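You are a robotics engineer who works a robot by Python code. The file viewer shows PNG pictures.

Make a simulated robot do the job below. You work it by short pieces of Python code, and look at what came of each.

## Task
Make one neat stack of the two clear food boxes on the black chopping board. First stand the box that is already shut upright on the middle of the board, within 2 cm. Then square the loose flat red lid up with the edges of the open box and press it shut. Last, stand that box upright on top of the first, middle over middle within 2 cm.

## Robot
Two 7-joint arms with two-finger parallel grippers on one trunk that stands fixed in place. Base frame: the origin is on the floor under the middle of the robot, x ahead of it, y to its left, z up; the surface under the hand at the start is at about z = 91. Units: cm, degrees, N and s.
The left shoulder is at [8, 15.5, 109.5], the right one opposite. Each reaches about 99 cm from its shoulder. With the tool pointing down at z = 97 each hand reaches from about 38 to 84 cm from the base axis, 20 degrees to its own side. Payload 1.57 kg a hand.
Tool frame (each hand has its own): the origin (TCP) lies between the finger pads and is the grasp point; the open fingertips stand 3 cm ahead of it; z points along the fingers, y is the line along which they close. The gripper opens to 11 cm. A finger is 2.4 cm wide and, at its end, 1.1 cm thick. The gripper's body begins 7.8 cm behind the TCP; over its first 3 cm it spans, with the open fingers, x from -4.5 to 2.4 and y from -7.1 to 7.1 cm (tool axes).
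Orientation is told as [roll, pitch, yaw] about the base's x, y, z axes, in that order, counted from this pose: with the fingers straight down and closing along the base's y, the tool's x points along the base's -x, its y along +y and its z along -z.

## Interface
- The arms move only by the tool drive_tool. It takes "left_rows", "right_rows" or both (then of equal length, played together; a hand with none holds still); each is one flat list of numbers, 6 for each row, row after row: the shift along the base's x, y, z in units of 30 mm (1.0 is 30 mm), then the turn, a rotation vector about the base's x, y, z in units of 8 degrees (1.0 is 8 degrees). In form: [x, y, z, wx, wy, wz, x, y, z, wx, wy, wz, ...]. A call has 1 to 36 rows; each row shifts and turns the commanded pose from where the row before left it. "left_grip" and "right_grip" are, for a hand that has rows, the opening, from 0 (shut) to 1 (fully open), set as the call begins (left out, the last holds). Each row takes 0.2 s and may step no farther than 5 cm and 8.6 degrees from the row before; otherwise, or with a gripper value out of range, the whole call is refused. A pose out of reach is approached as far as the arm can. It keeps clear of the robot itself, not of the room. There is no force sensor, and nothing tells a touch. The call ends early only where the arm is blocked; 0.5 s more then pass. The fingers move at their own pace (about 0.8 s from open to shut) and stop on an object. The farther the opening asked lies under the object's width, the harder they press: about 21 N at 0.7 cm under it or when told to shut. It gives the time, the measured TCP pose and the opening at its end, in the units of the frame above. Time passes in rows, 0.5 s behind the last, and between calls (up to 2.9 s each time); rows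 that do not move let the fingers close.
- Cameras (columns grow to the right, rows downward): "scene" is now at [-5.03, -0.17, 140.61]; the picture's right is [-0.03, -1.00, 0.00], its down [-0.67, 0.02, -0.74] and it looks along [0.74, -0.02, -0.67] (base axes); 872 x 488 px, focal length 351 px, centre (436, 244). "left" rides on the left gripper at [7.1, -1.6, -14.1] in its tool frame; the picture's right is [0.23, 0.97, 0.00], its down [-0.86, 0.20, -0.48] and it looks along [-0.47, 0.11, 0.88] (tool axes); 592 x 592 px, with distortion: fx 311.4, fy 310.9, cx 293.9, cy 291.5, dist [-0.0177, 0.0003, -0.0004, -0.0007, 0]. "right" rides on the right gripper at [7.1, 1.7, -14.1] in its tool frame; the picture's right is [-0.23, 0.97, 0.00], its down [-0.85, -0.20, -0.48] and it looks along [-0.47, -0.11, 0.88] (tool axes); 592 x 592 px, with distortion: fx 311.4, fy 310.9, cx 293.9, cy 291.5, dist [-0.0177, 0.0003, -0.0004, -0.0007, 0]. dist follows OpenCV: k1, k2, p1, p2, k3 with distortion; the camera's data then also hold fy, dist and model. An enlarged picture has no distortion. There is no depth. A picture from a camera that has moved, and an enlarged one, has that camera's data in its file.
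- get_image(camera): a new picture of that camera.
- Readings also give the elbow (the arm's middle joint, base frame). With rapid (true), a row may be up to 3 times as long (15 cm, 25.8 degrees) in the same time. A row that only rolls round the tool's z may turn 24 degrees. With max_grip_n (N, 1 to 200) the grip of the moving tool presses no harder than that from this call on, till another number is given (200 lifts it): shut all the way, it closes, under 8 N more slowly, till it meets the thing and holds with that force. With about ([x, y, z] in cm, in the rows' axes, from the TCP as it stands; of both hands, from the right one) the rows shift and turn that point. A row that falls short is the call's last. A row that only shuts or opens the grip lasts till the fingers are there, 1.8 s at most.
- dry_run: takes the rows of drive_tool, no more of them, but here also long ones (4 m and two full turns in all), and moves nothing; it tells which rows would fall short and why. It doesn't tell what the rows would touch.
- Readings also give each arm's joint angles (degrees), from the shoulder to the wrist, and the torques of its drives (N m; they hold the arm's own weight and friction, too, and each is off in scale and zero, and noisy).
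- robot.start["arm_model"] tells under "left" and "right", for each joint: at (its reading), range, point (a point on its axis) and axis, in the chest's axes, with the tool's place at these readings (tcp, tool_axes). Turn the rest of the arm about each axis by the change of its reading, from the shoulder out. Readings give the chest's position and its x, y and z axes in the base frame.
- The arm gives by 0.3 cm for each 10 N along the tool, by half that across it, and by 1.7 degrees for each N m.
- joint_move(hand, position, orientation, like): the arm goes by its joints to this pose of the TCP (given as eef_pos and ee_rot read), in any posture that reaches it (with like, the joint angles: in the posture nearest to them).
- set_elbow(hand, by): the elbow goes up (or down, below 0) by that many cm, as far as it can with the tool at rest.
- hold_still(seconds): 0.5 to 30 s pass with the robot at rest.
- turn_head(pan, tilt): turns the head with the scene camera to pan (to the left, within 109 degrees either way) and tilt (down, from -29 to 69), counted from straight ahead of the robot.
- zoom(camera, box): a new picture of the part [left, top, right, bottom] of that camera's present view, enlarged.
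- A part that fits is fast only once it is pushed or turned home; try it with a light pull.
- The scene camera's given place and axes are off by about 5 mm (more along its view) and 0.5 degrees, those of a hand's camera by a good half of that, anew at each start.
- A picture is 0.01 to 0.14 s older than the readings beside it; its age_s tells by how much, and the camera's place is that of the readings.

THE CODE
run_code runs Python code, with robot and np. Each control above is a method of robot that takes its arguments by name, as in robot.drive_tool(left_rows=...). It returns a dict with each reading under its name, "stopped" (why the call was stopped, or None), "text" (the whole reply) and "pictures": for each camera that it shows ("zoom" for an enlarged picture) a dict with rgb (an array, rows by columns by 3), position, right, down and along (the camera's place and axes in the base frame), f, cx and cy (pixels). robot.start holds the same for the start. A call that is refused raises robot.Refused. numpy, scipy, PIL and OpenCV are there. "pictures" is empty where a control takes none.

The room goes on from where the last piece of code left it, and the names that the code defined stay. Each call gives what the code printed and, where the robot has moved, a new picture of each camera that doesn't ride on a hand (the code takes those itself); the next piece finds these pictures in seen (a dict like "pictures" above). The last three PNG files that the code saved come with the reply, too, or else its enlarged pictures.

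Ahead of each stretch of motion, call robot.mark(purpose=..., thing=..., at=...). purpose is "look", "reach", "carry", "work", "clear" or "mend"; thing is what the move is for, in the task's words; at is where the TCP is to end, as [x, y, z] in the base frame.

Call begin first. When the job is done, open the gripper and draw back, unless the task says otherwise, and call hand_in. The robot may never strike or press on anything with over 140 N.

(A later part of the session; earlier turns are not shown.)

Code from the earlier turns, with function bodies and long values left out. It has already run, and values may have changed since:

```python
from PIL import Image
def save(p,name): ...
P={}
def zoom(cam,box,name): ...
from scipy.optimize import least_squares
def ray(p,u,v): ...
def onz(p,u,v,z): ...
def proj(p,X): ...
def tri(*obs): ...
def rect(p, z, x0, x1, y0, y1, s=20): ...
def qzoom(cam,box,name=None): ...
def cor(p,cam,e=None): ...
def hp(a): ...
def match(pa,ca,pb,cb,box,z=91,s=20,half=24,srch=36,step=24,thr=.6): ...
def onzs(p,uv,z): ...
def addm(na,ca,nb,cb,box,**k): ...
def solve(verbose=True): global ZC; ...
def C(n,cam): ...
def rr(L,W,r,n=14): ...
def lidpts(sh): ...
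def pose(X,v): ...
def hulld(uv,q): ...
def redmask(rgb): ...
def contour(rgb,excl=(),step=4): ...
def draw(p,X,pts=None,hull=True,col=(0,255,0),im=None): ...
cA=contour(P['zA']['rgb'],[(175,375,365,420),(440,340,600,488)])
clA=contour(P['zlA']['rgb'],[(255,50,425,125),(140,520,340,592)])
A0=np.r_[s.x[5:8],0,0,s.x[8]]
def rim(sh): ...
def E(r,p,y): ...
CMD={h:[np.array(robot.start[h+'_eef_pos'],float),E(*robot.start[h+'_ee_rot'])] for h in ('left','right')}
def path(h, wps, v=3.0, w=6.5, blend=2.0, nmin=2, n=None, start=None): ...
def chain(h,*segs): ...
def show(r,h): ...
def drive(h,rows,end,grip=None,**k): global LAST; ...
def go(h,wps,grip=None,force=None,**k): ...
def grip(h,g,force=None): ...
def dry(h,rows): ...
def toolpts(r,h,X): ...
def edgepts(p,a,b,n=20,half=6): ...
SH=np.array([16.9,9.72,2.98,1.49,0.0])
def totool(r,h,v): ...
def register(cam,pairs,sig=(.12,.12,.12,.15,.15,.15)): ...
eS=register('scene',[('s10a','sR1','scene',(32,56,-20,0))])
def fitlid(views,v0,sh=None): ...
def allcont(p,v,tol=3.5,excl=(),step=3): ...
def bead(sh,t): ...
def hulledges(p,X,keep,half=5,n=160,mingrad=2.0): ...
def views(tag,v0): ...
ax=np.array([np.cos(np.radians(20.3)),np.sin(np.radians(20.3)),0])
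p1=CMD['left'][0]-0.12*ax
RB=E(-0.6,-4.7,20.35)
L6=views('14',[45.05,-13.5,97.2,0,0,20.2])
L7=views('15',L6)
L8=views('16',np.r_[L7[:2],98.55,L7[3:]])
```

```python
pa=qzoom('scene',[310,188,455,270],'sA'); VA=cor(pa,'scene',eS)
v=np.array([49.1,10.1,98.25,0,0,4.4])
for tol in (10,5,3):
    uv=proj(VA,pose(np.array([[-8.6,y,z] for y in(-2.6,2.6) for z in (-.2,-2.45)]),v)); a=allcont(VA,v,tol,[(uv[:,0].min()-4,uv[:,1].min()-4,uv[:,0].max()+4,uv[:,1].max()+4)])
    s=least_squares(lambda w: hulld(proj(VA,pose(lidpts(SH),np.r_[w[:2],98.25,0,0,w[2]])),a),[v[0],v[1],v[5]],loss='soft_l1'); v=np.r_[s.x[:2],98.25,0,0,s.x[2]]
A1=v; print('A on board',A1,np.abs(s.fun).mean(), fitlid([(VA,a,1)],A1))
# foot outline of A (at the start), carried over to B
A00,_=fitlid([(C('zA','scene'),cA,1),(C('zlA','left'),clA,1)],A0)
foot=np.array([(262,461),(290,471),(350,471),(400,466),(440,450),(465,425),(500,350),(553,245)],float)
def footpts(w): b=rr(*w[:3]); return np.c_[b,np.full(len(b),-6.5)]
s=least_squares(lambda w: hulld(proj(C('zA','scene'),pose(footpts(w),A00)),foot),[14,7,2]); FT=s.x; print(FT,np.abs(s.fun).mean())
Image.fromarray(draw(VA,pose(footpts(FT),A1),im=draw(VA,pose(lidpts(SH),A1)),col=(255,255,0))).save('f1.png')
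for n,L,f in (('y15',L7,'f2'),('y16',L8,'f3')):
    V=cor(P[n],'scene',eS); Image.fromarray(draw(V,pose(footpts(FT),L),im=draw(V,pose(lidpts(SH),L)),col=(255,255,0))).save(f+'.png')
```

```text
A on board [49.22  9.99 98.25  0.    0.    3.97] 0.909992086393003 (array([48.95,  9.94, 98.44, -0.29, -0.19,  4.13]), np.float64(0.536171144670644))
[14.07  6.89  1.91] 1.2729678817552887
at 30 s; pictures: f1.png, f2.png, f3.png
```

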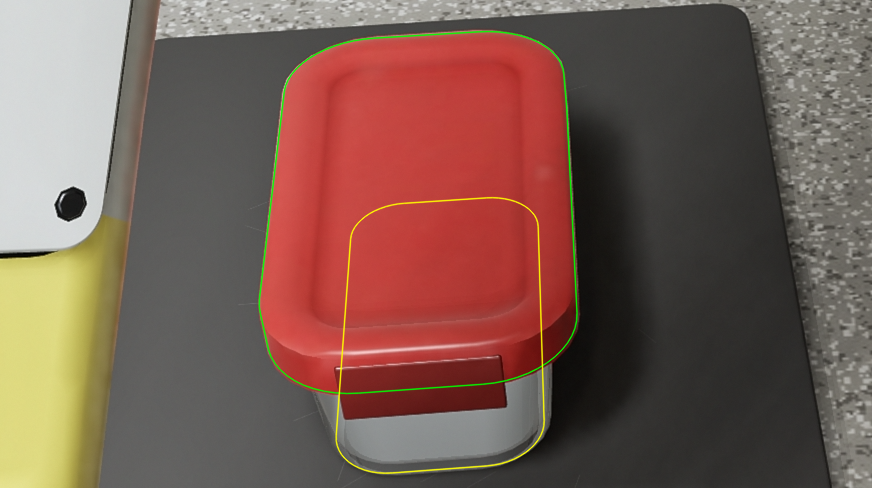

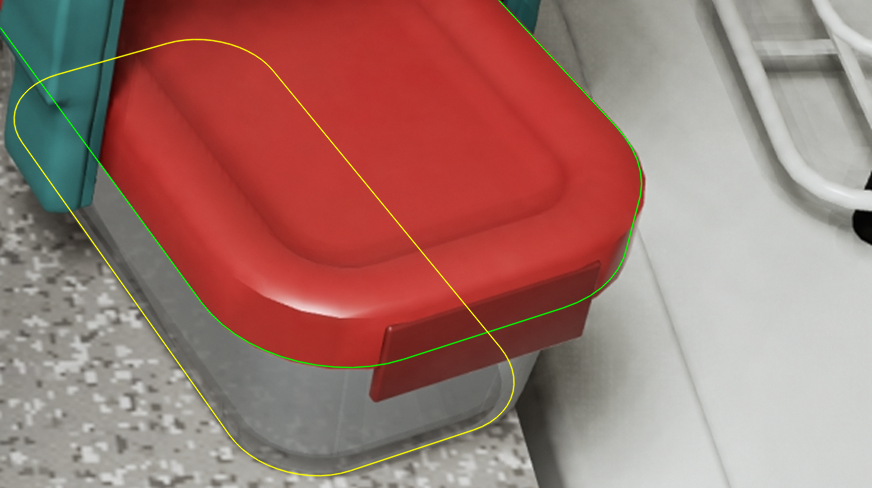

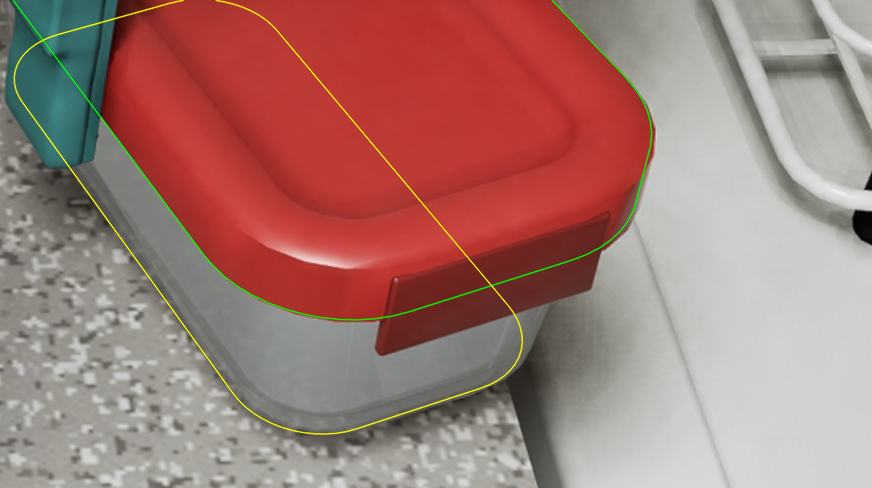

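```python
robot.mark(purpose='carry',thing='the second food box, onto the first',at=[49.2,10.05,105.4])
RT=E(-0.3,-5.25,4.15)
r=go('left',[((45.3,-13.0,104),None),((46.6,-5.5,109),E(-0.5,-5,15)),((49.3,10.15,109),RT),((49.3,10.15,106.6),None)],v=2.6,blend=1.8)
p=qzoom('scene',[300,165,470,275],'s17'); V=cor(p,'scene',eS)
Rt=E(*r['left_ee_rot']); v=np.r_[np.array(r['left_eef_pos'])+Rt.apply([-0.16,-0.05,-0.72]),(Rt*E(.2,4.95,-.3)).as_euler('xyz',degrees=True)]; print('predicted',v)
Image.fromarray(draw(V,pose(lidpts(SH),A1),im=draw(V,pose(lidpts(SH),v)),col=(255,255,0))).save('f1.png')
save(p,'f2.png'); save(robot.get_image(camera='left')['pictures']['left'],'f3.png')
```

```text
t 32.9 stopped None left [49.11, 10.21, 106.63] [0.1, -5.2, 4.2] w 9.71 | cmd [ 49.3   10.15 106.6 ] [-0.3  -5.25  4.15]
   q [-15.8, 8.5, -3.2, 118.7, -13.1, 50.5, 24.5] tau [-2.4, -14.07, 1.04, -8.19, -0.11, -0.05, 0.03] elbow [17.62, 19.25, 147.55]
predicted [ 49.02  10.15 105.9    0.33  -0.25   3.91]
at 33 s; pictures: scene, f1.png, f2.png, f3.png
```

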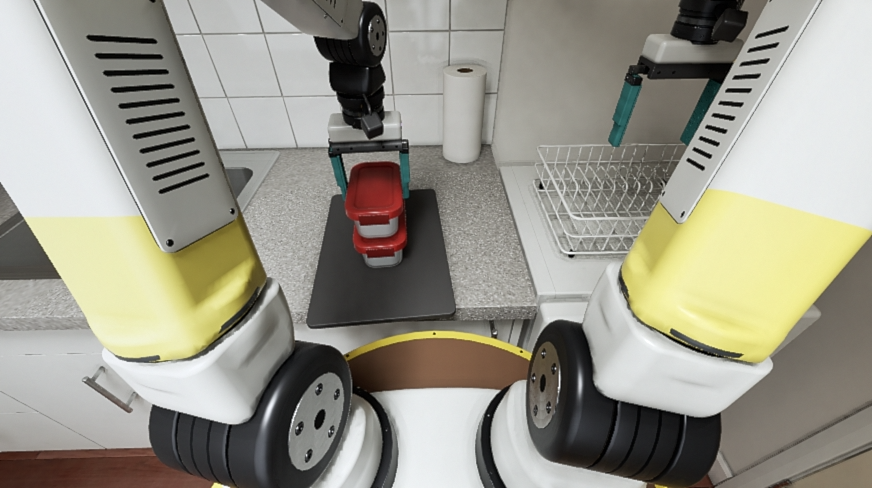

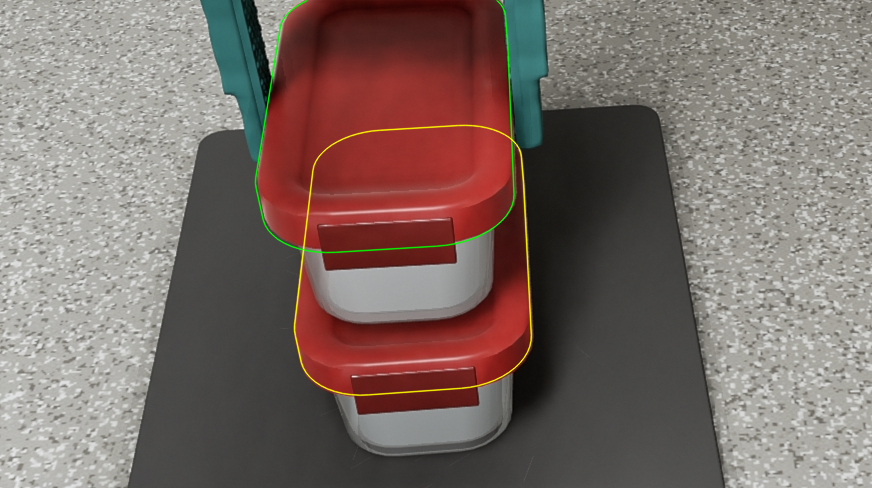

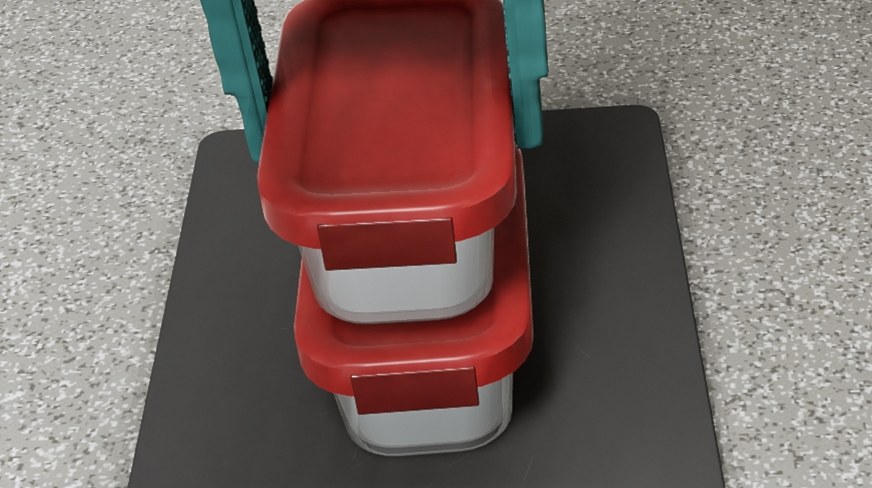

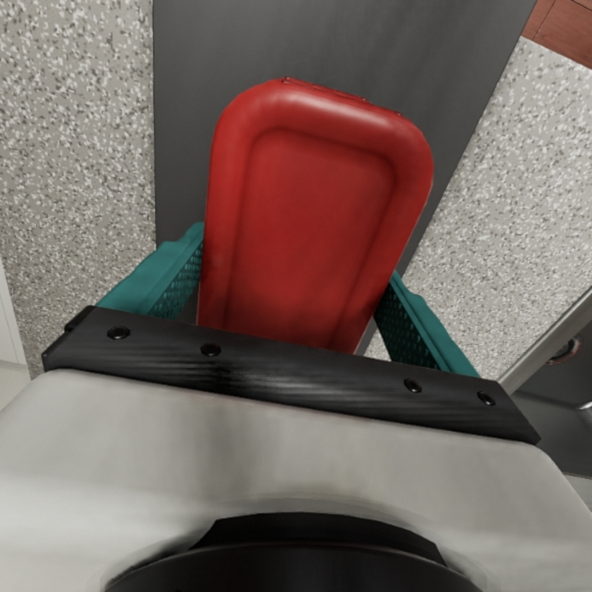

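```python
r=go('left',[((49.36,10.05,105.2),None)],v=0.5,blend=0.2)
p=qzoom('scene',[310,190,455,272],'s18'); save(p,'f1.png')
```

```text
t 33.9 stopped None left [49.13, 10.06, 105.72] [0.1, -4.9, 4.3] w 9.71 | cmd [ 49.36  10.05 105.2 ] [-0.3  -5.25  4.15]
   q [-15.8, 9.4, -3.3, 119.1, -13.1, 49.4, 24.7] tau [-1.37, -5.69, 0.08, -3.64, 0.16, -0.46, 0.0] elbow [17.84, 18.96, 147.53]
at 34 s; pictures: scene, f1.png
```

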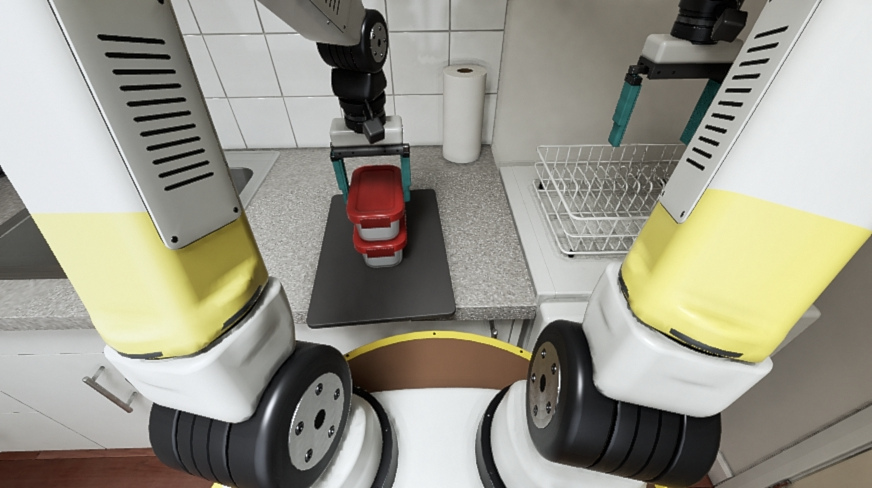

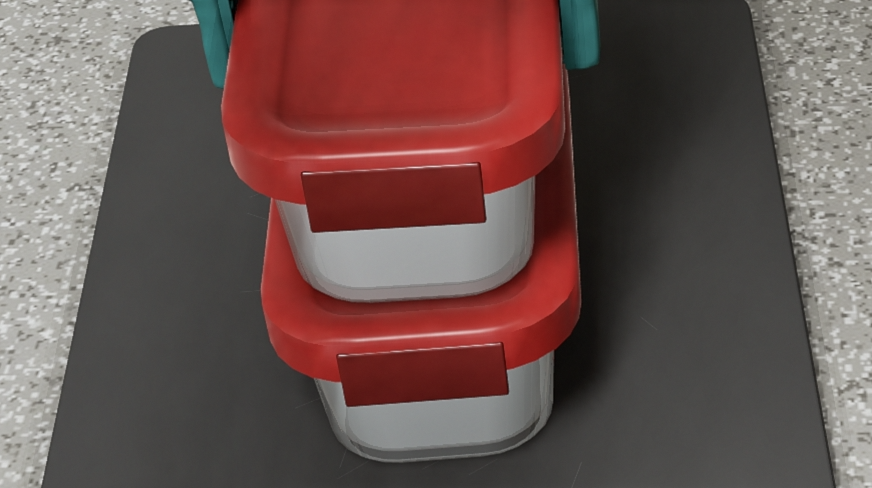

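```python
robot.mark(purpose='clear',thing='the stack of food boxes',at=[47,22,118])
p0=CMD['left'][0].copy()
rows1=np.array([[0,0,0.4/3,0,0,0],[0]*6,[0]*6,[0]*6],float)
r=drive('left',rows1[:3],[p0+[0,0,.4],CMD['left'][1]],grip=1.0)
if r['left_width']>10.8:
    r=go('left',[((49.0,10.05,113),None),((47,22,118),E(0,0,4))],v=2.8,blend=2.0)
p=qzoom('scene',[280,150,500,335],'s19'); save(p,'f1.png')
p=qzoom('scene',[300,160,470,275],'s19z'); save(p,'f2.png')
P['l19']=robot.get_image(camera='left')['pictures']['left']; save(P['l19'],'f3.png')
```

```text
t 34.7 stopped None left [49.06, 10.13, 105.45] [-0.2, -5.1, 4.2] w 11.03 | cmd [ 49.36  10.05 105.6 ] [-0.3  -5.25  4.15]
   q [-15.6, 9.4, -3.3, 119.5, -13.0, 48.6, 24.5] tau [-2.52, -13.07, 0.69, -7.57, -0.12, -0.02, -0.01] elbow [17.92, 18.97, 147.38]
t 37.3 stopped None left [46.78, 21.98, 117.93] [0.1, -0.1, 4.0] w 11.03 | cmd [ 47.  22. 118.] [0. 0. 4.]
   q [-7.5, 0.1, -9.4, 105.7, -9.5, 73.8, 4.7] tau [-1.85, -10.44, 0.95, -8.38, -0.04, 0.1, 0.0] elbow [11.86, 21.87, 148.28]
at 37 s; pictures: scene, f1.png, f2.png, f3.png
```

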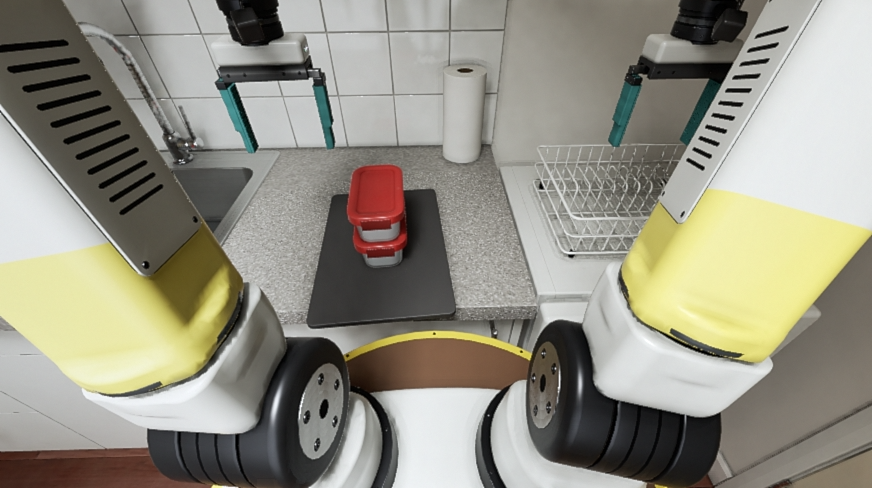

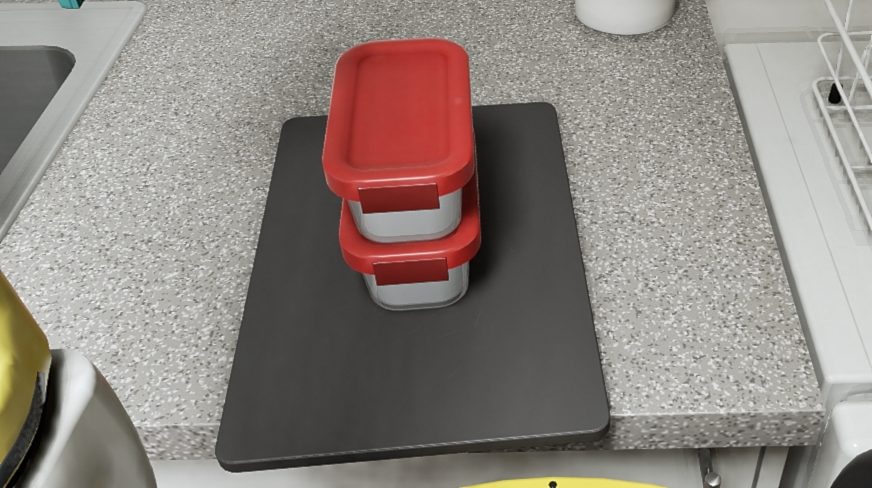

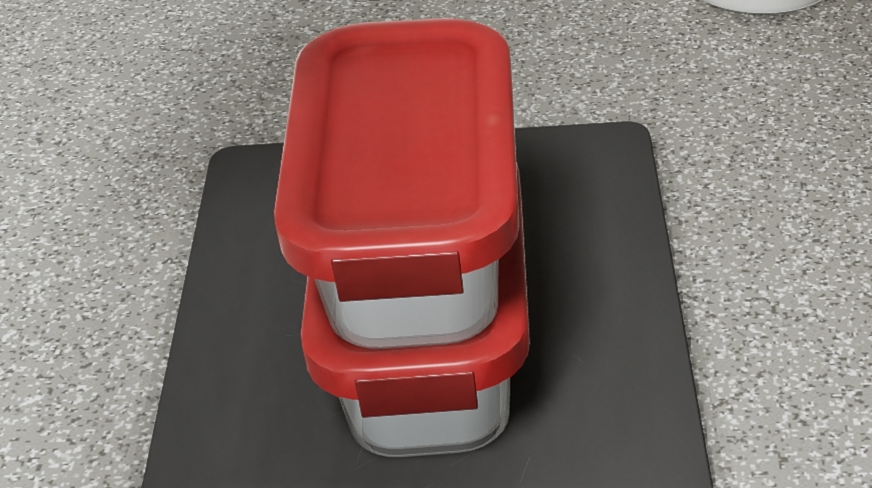

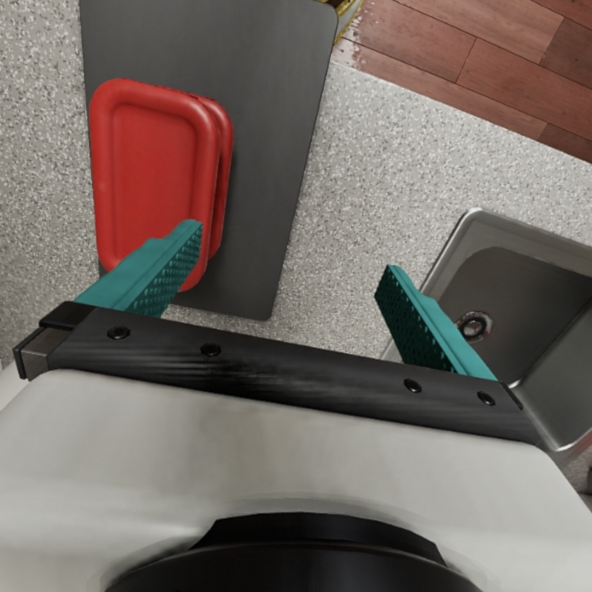

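```python
V1=cor(P['s19z'],'scene',eS); qzoom('left',[50,50,320,320],'l19z'); V2=C('l19z','left')
def fit2(v):
    v=np.array(v,float)
    for tol in (7,4,3):
        vs=[]
        for V in (V1,V2):
            uv=proj(V,pose(np.array([[-8.6,y,z] for y in(-2.6,2.6) for z in (-.2,-2.45)]),v)); vs.append((V,allcont(V,v,tol,[(uv[:,0].min()-4,uv[:,1].min()-4,uv[:,0].max()+4,uv[:,1].max()+4)]),1))
        v,e=fitlid(vs,v)
    return v,e
T,e=fit2([49.05,10,104.95,0,0,4]); print('top',T,e)
Bt,e=fit2([49.05,10,98.35,0,0,4]); print('bottom',Bt,e)
q=onzs(cor(P['s19'],'scene',eS),[(282,119),(554,101),(611,428),(213,465)],91.75); print('board middle',q.mean(0))
for V,f in ((V1,'f1'),(V2,'f2')): Image.fromarray(draw(V,pose(lidpts(SH),Bt),im=draw(V,pose(lidpts(SH),T)),col=(255,255,0))).save(f+'.png')
```

```text
top [ 49.01   9.94 104.91   0.19  -2.22   4.33] 0.9186656196706069
bottom [48.97 10.   98.21 -0.2   0.94  4.29] 0.8409820295777788
board middle [49.06 10.17 91.75]
at 37 s; pictures: f1.png, f2.png
```

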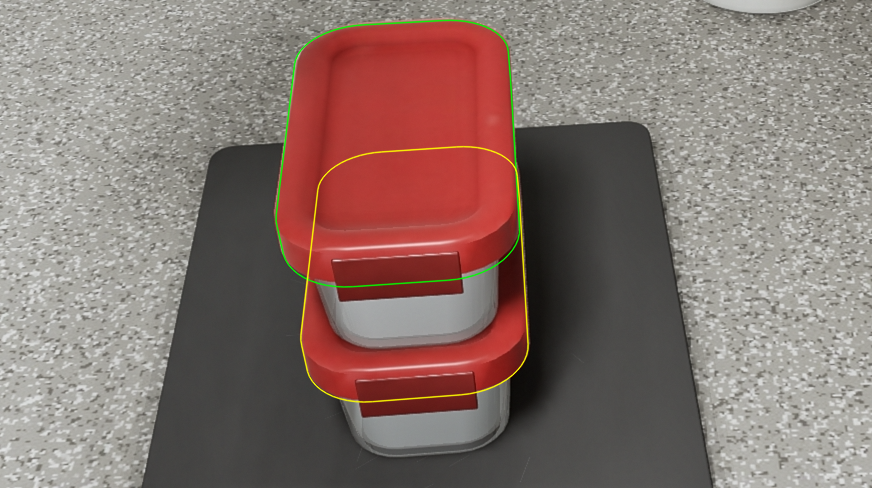

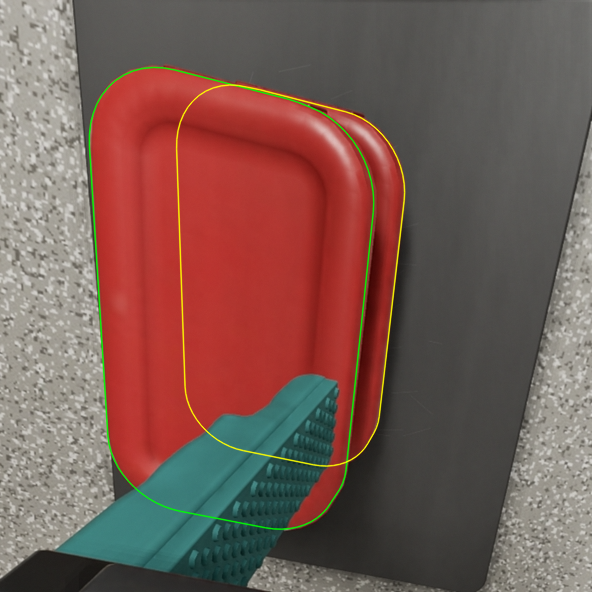

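```python
tabW=np.array([tri((C('zA','scene'),a,b),(C('zlA','left'),c,d))[0] for a,b,c,d in [(179,361,417,121),(334,357,261,85),(358,406,264,68),(204,410,414,103)]])
tabL=E(*A00[3:]).inv().apply(tabW-A00[:3]); print(tabL)
obs=np.array([(332,260),(459,252),(463,292),(338,301)],float)
a=allcont(V1,T,4,[(290,245,540,320),(505,140,540,260)]); b=allcont(V2,T,4,[(165,0,420,470)])
s=least_squares(lambda v: np.r_[hulld(proj(V1,pose(lidpts(SH),v)),a),hulld(proj(V2,pose(lidpts(SH),v)),b)*.5,4*(proj(V1,pose(tabL,v))-obs).ravel()],T,loss='soft_l1'); print(s.x,np.abs(s.fun).mean())
Image.fromarray(draw(V1,pose(tabL,s.x),im=draw(V1,pose(lidpts(SH),s.x)))).save('f1.png')
save(qzoom('scene',[335,200,425,270]),'f2.png')
```

```text
[[-8.49  2.4  -0.31]
 [-8.47 -2.48 -0.28]
 [-8.47 -2.52 -2.35]
 [-8.5   2.43 -2.38]]
[ 49.09   9.96 104.96   0.13  -1.46   3.81] 0.7178866500983588
at 37 s; pictures: f1.png, f2.png
```

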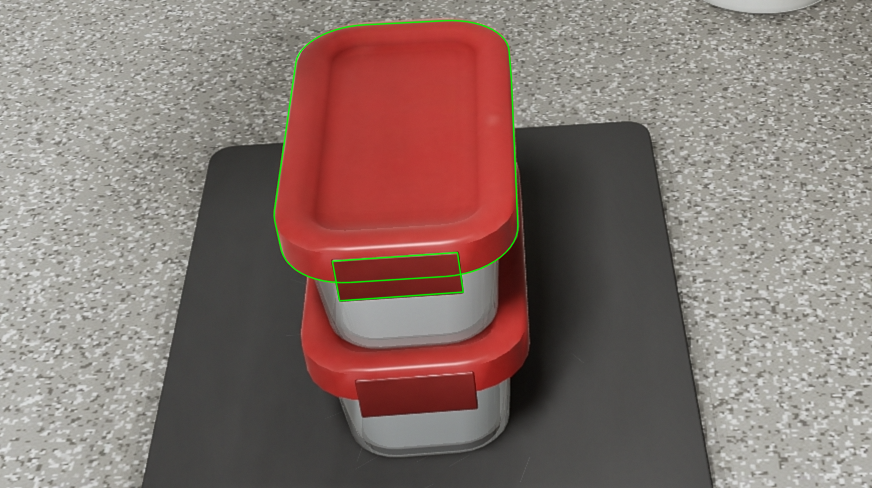

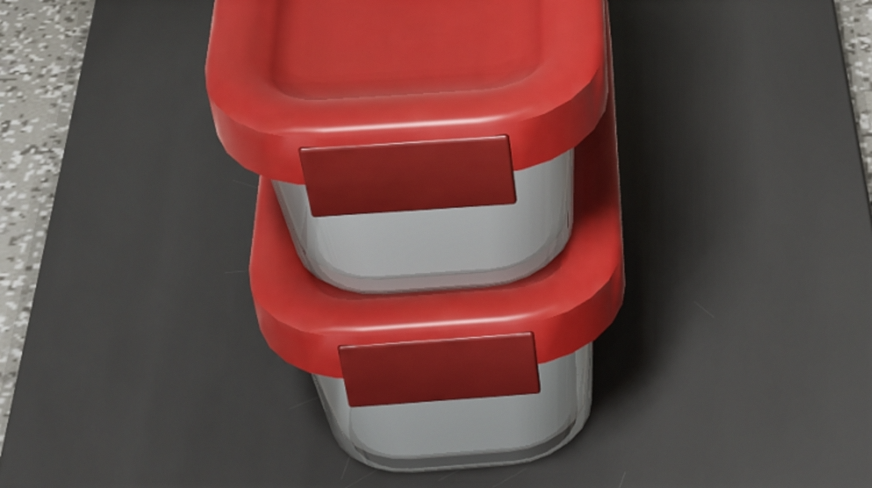

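Request:
hand_in()

```text
Handed in.
```

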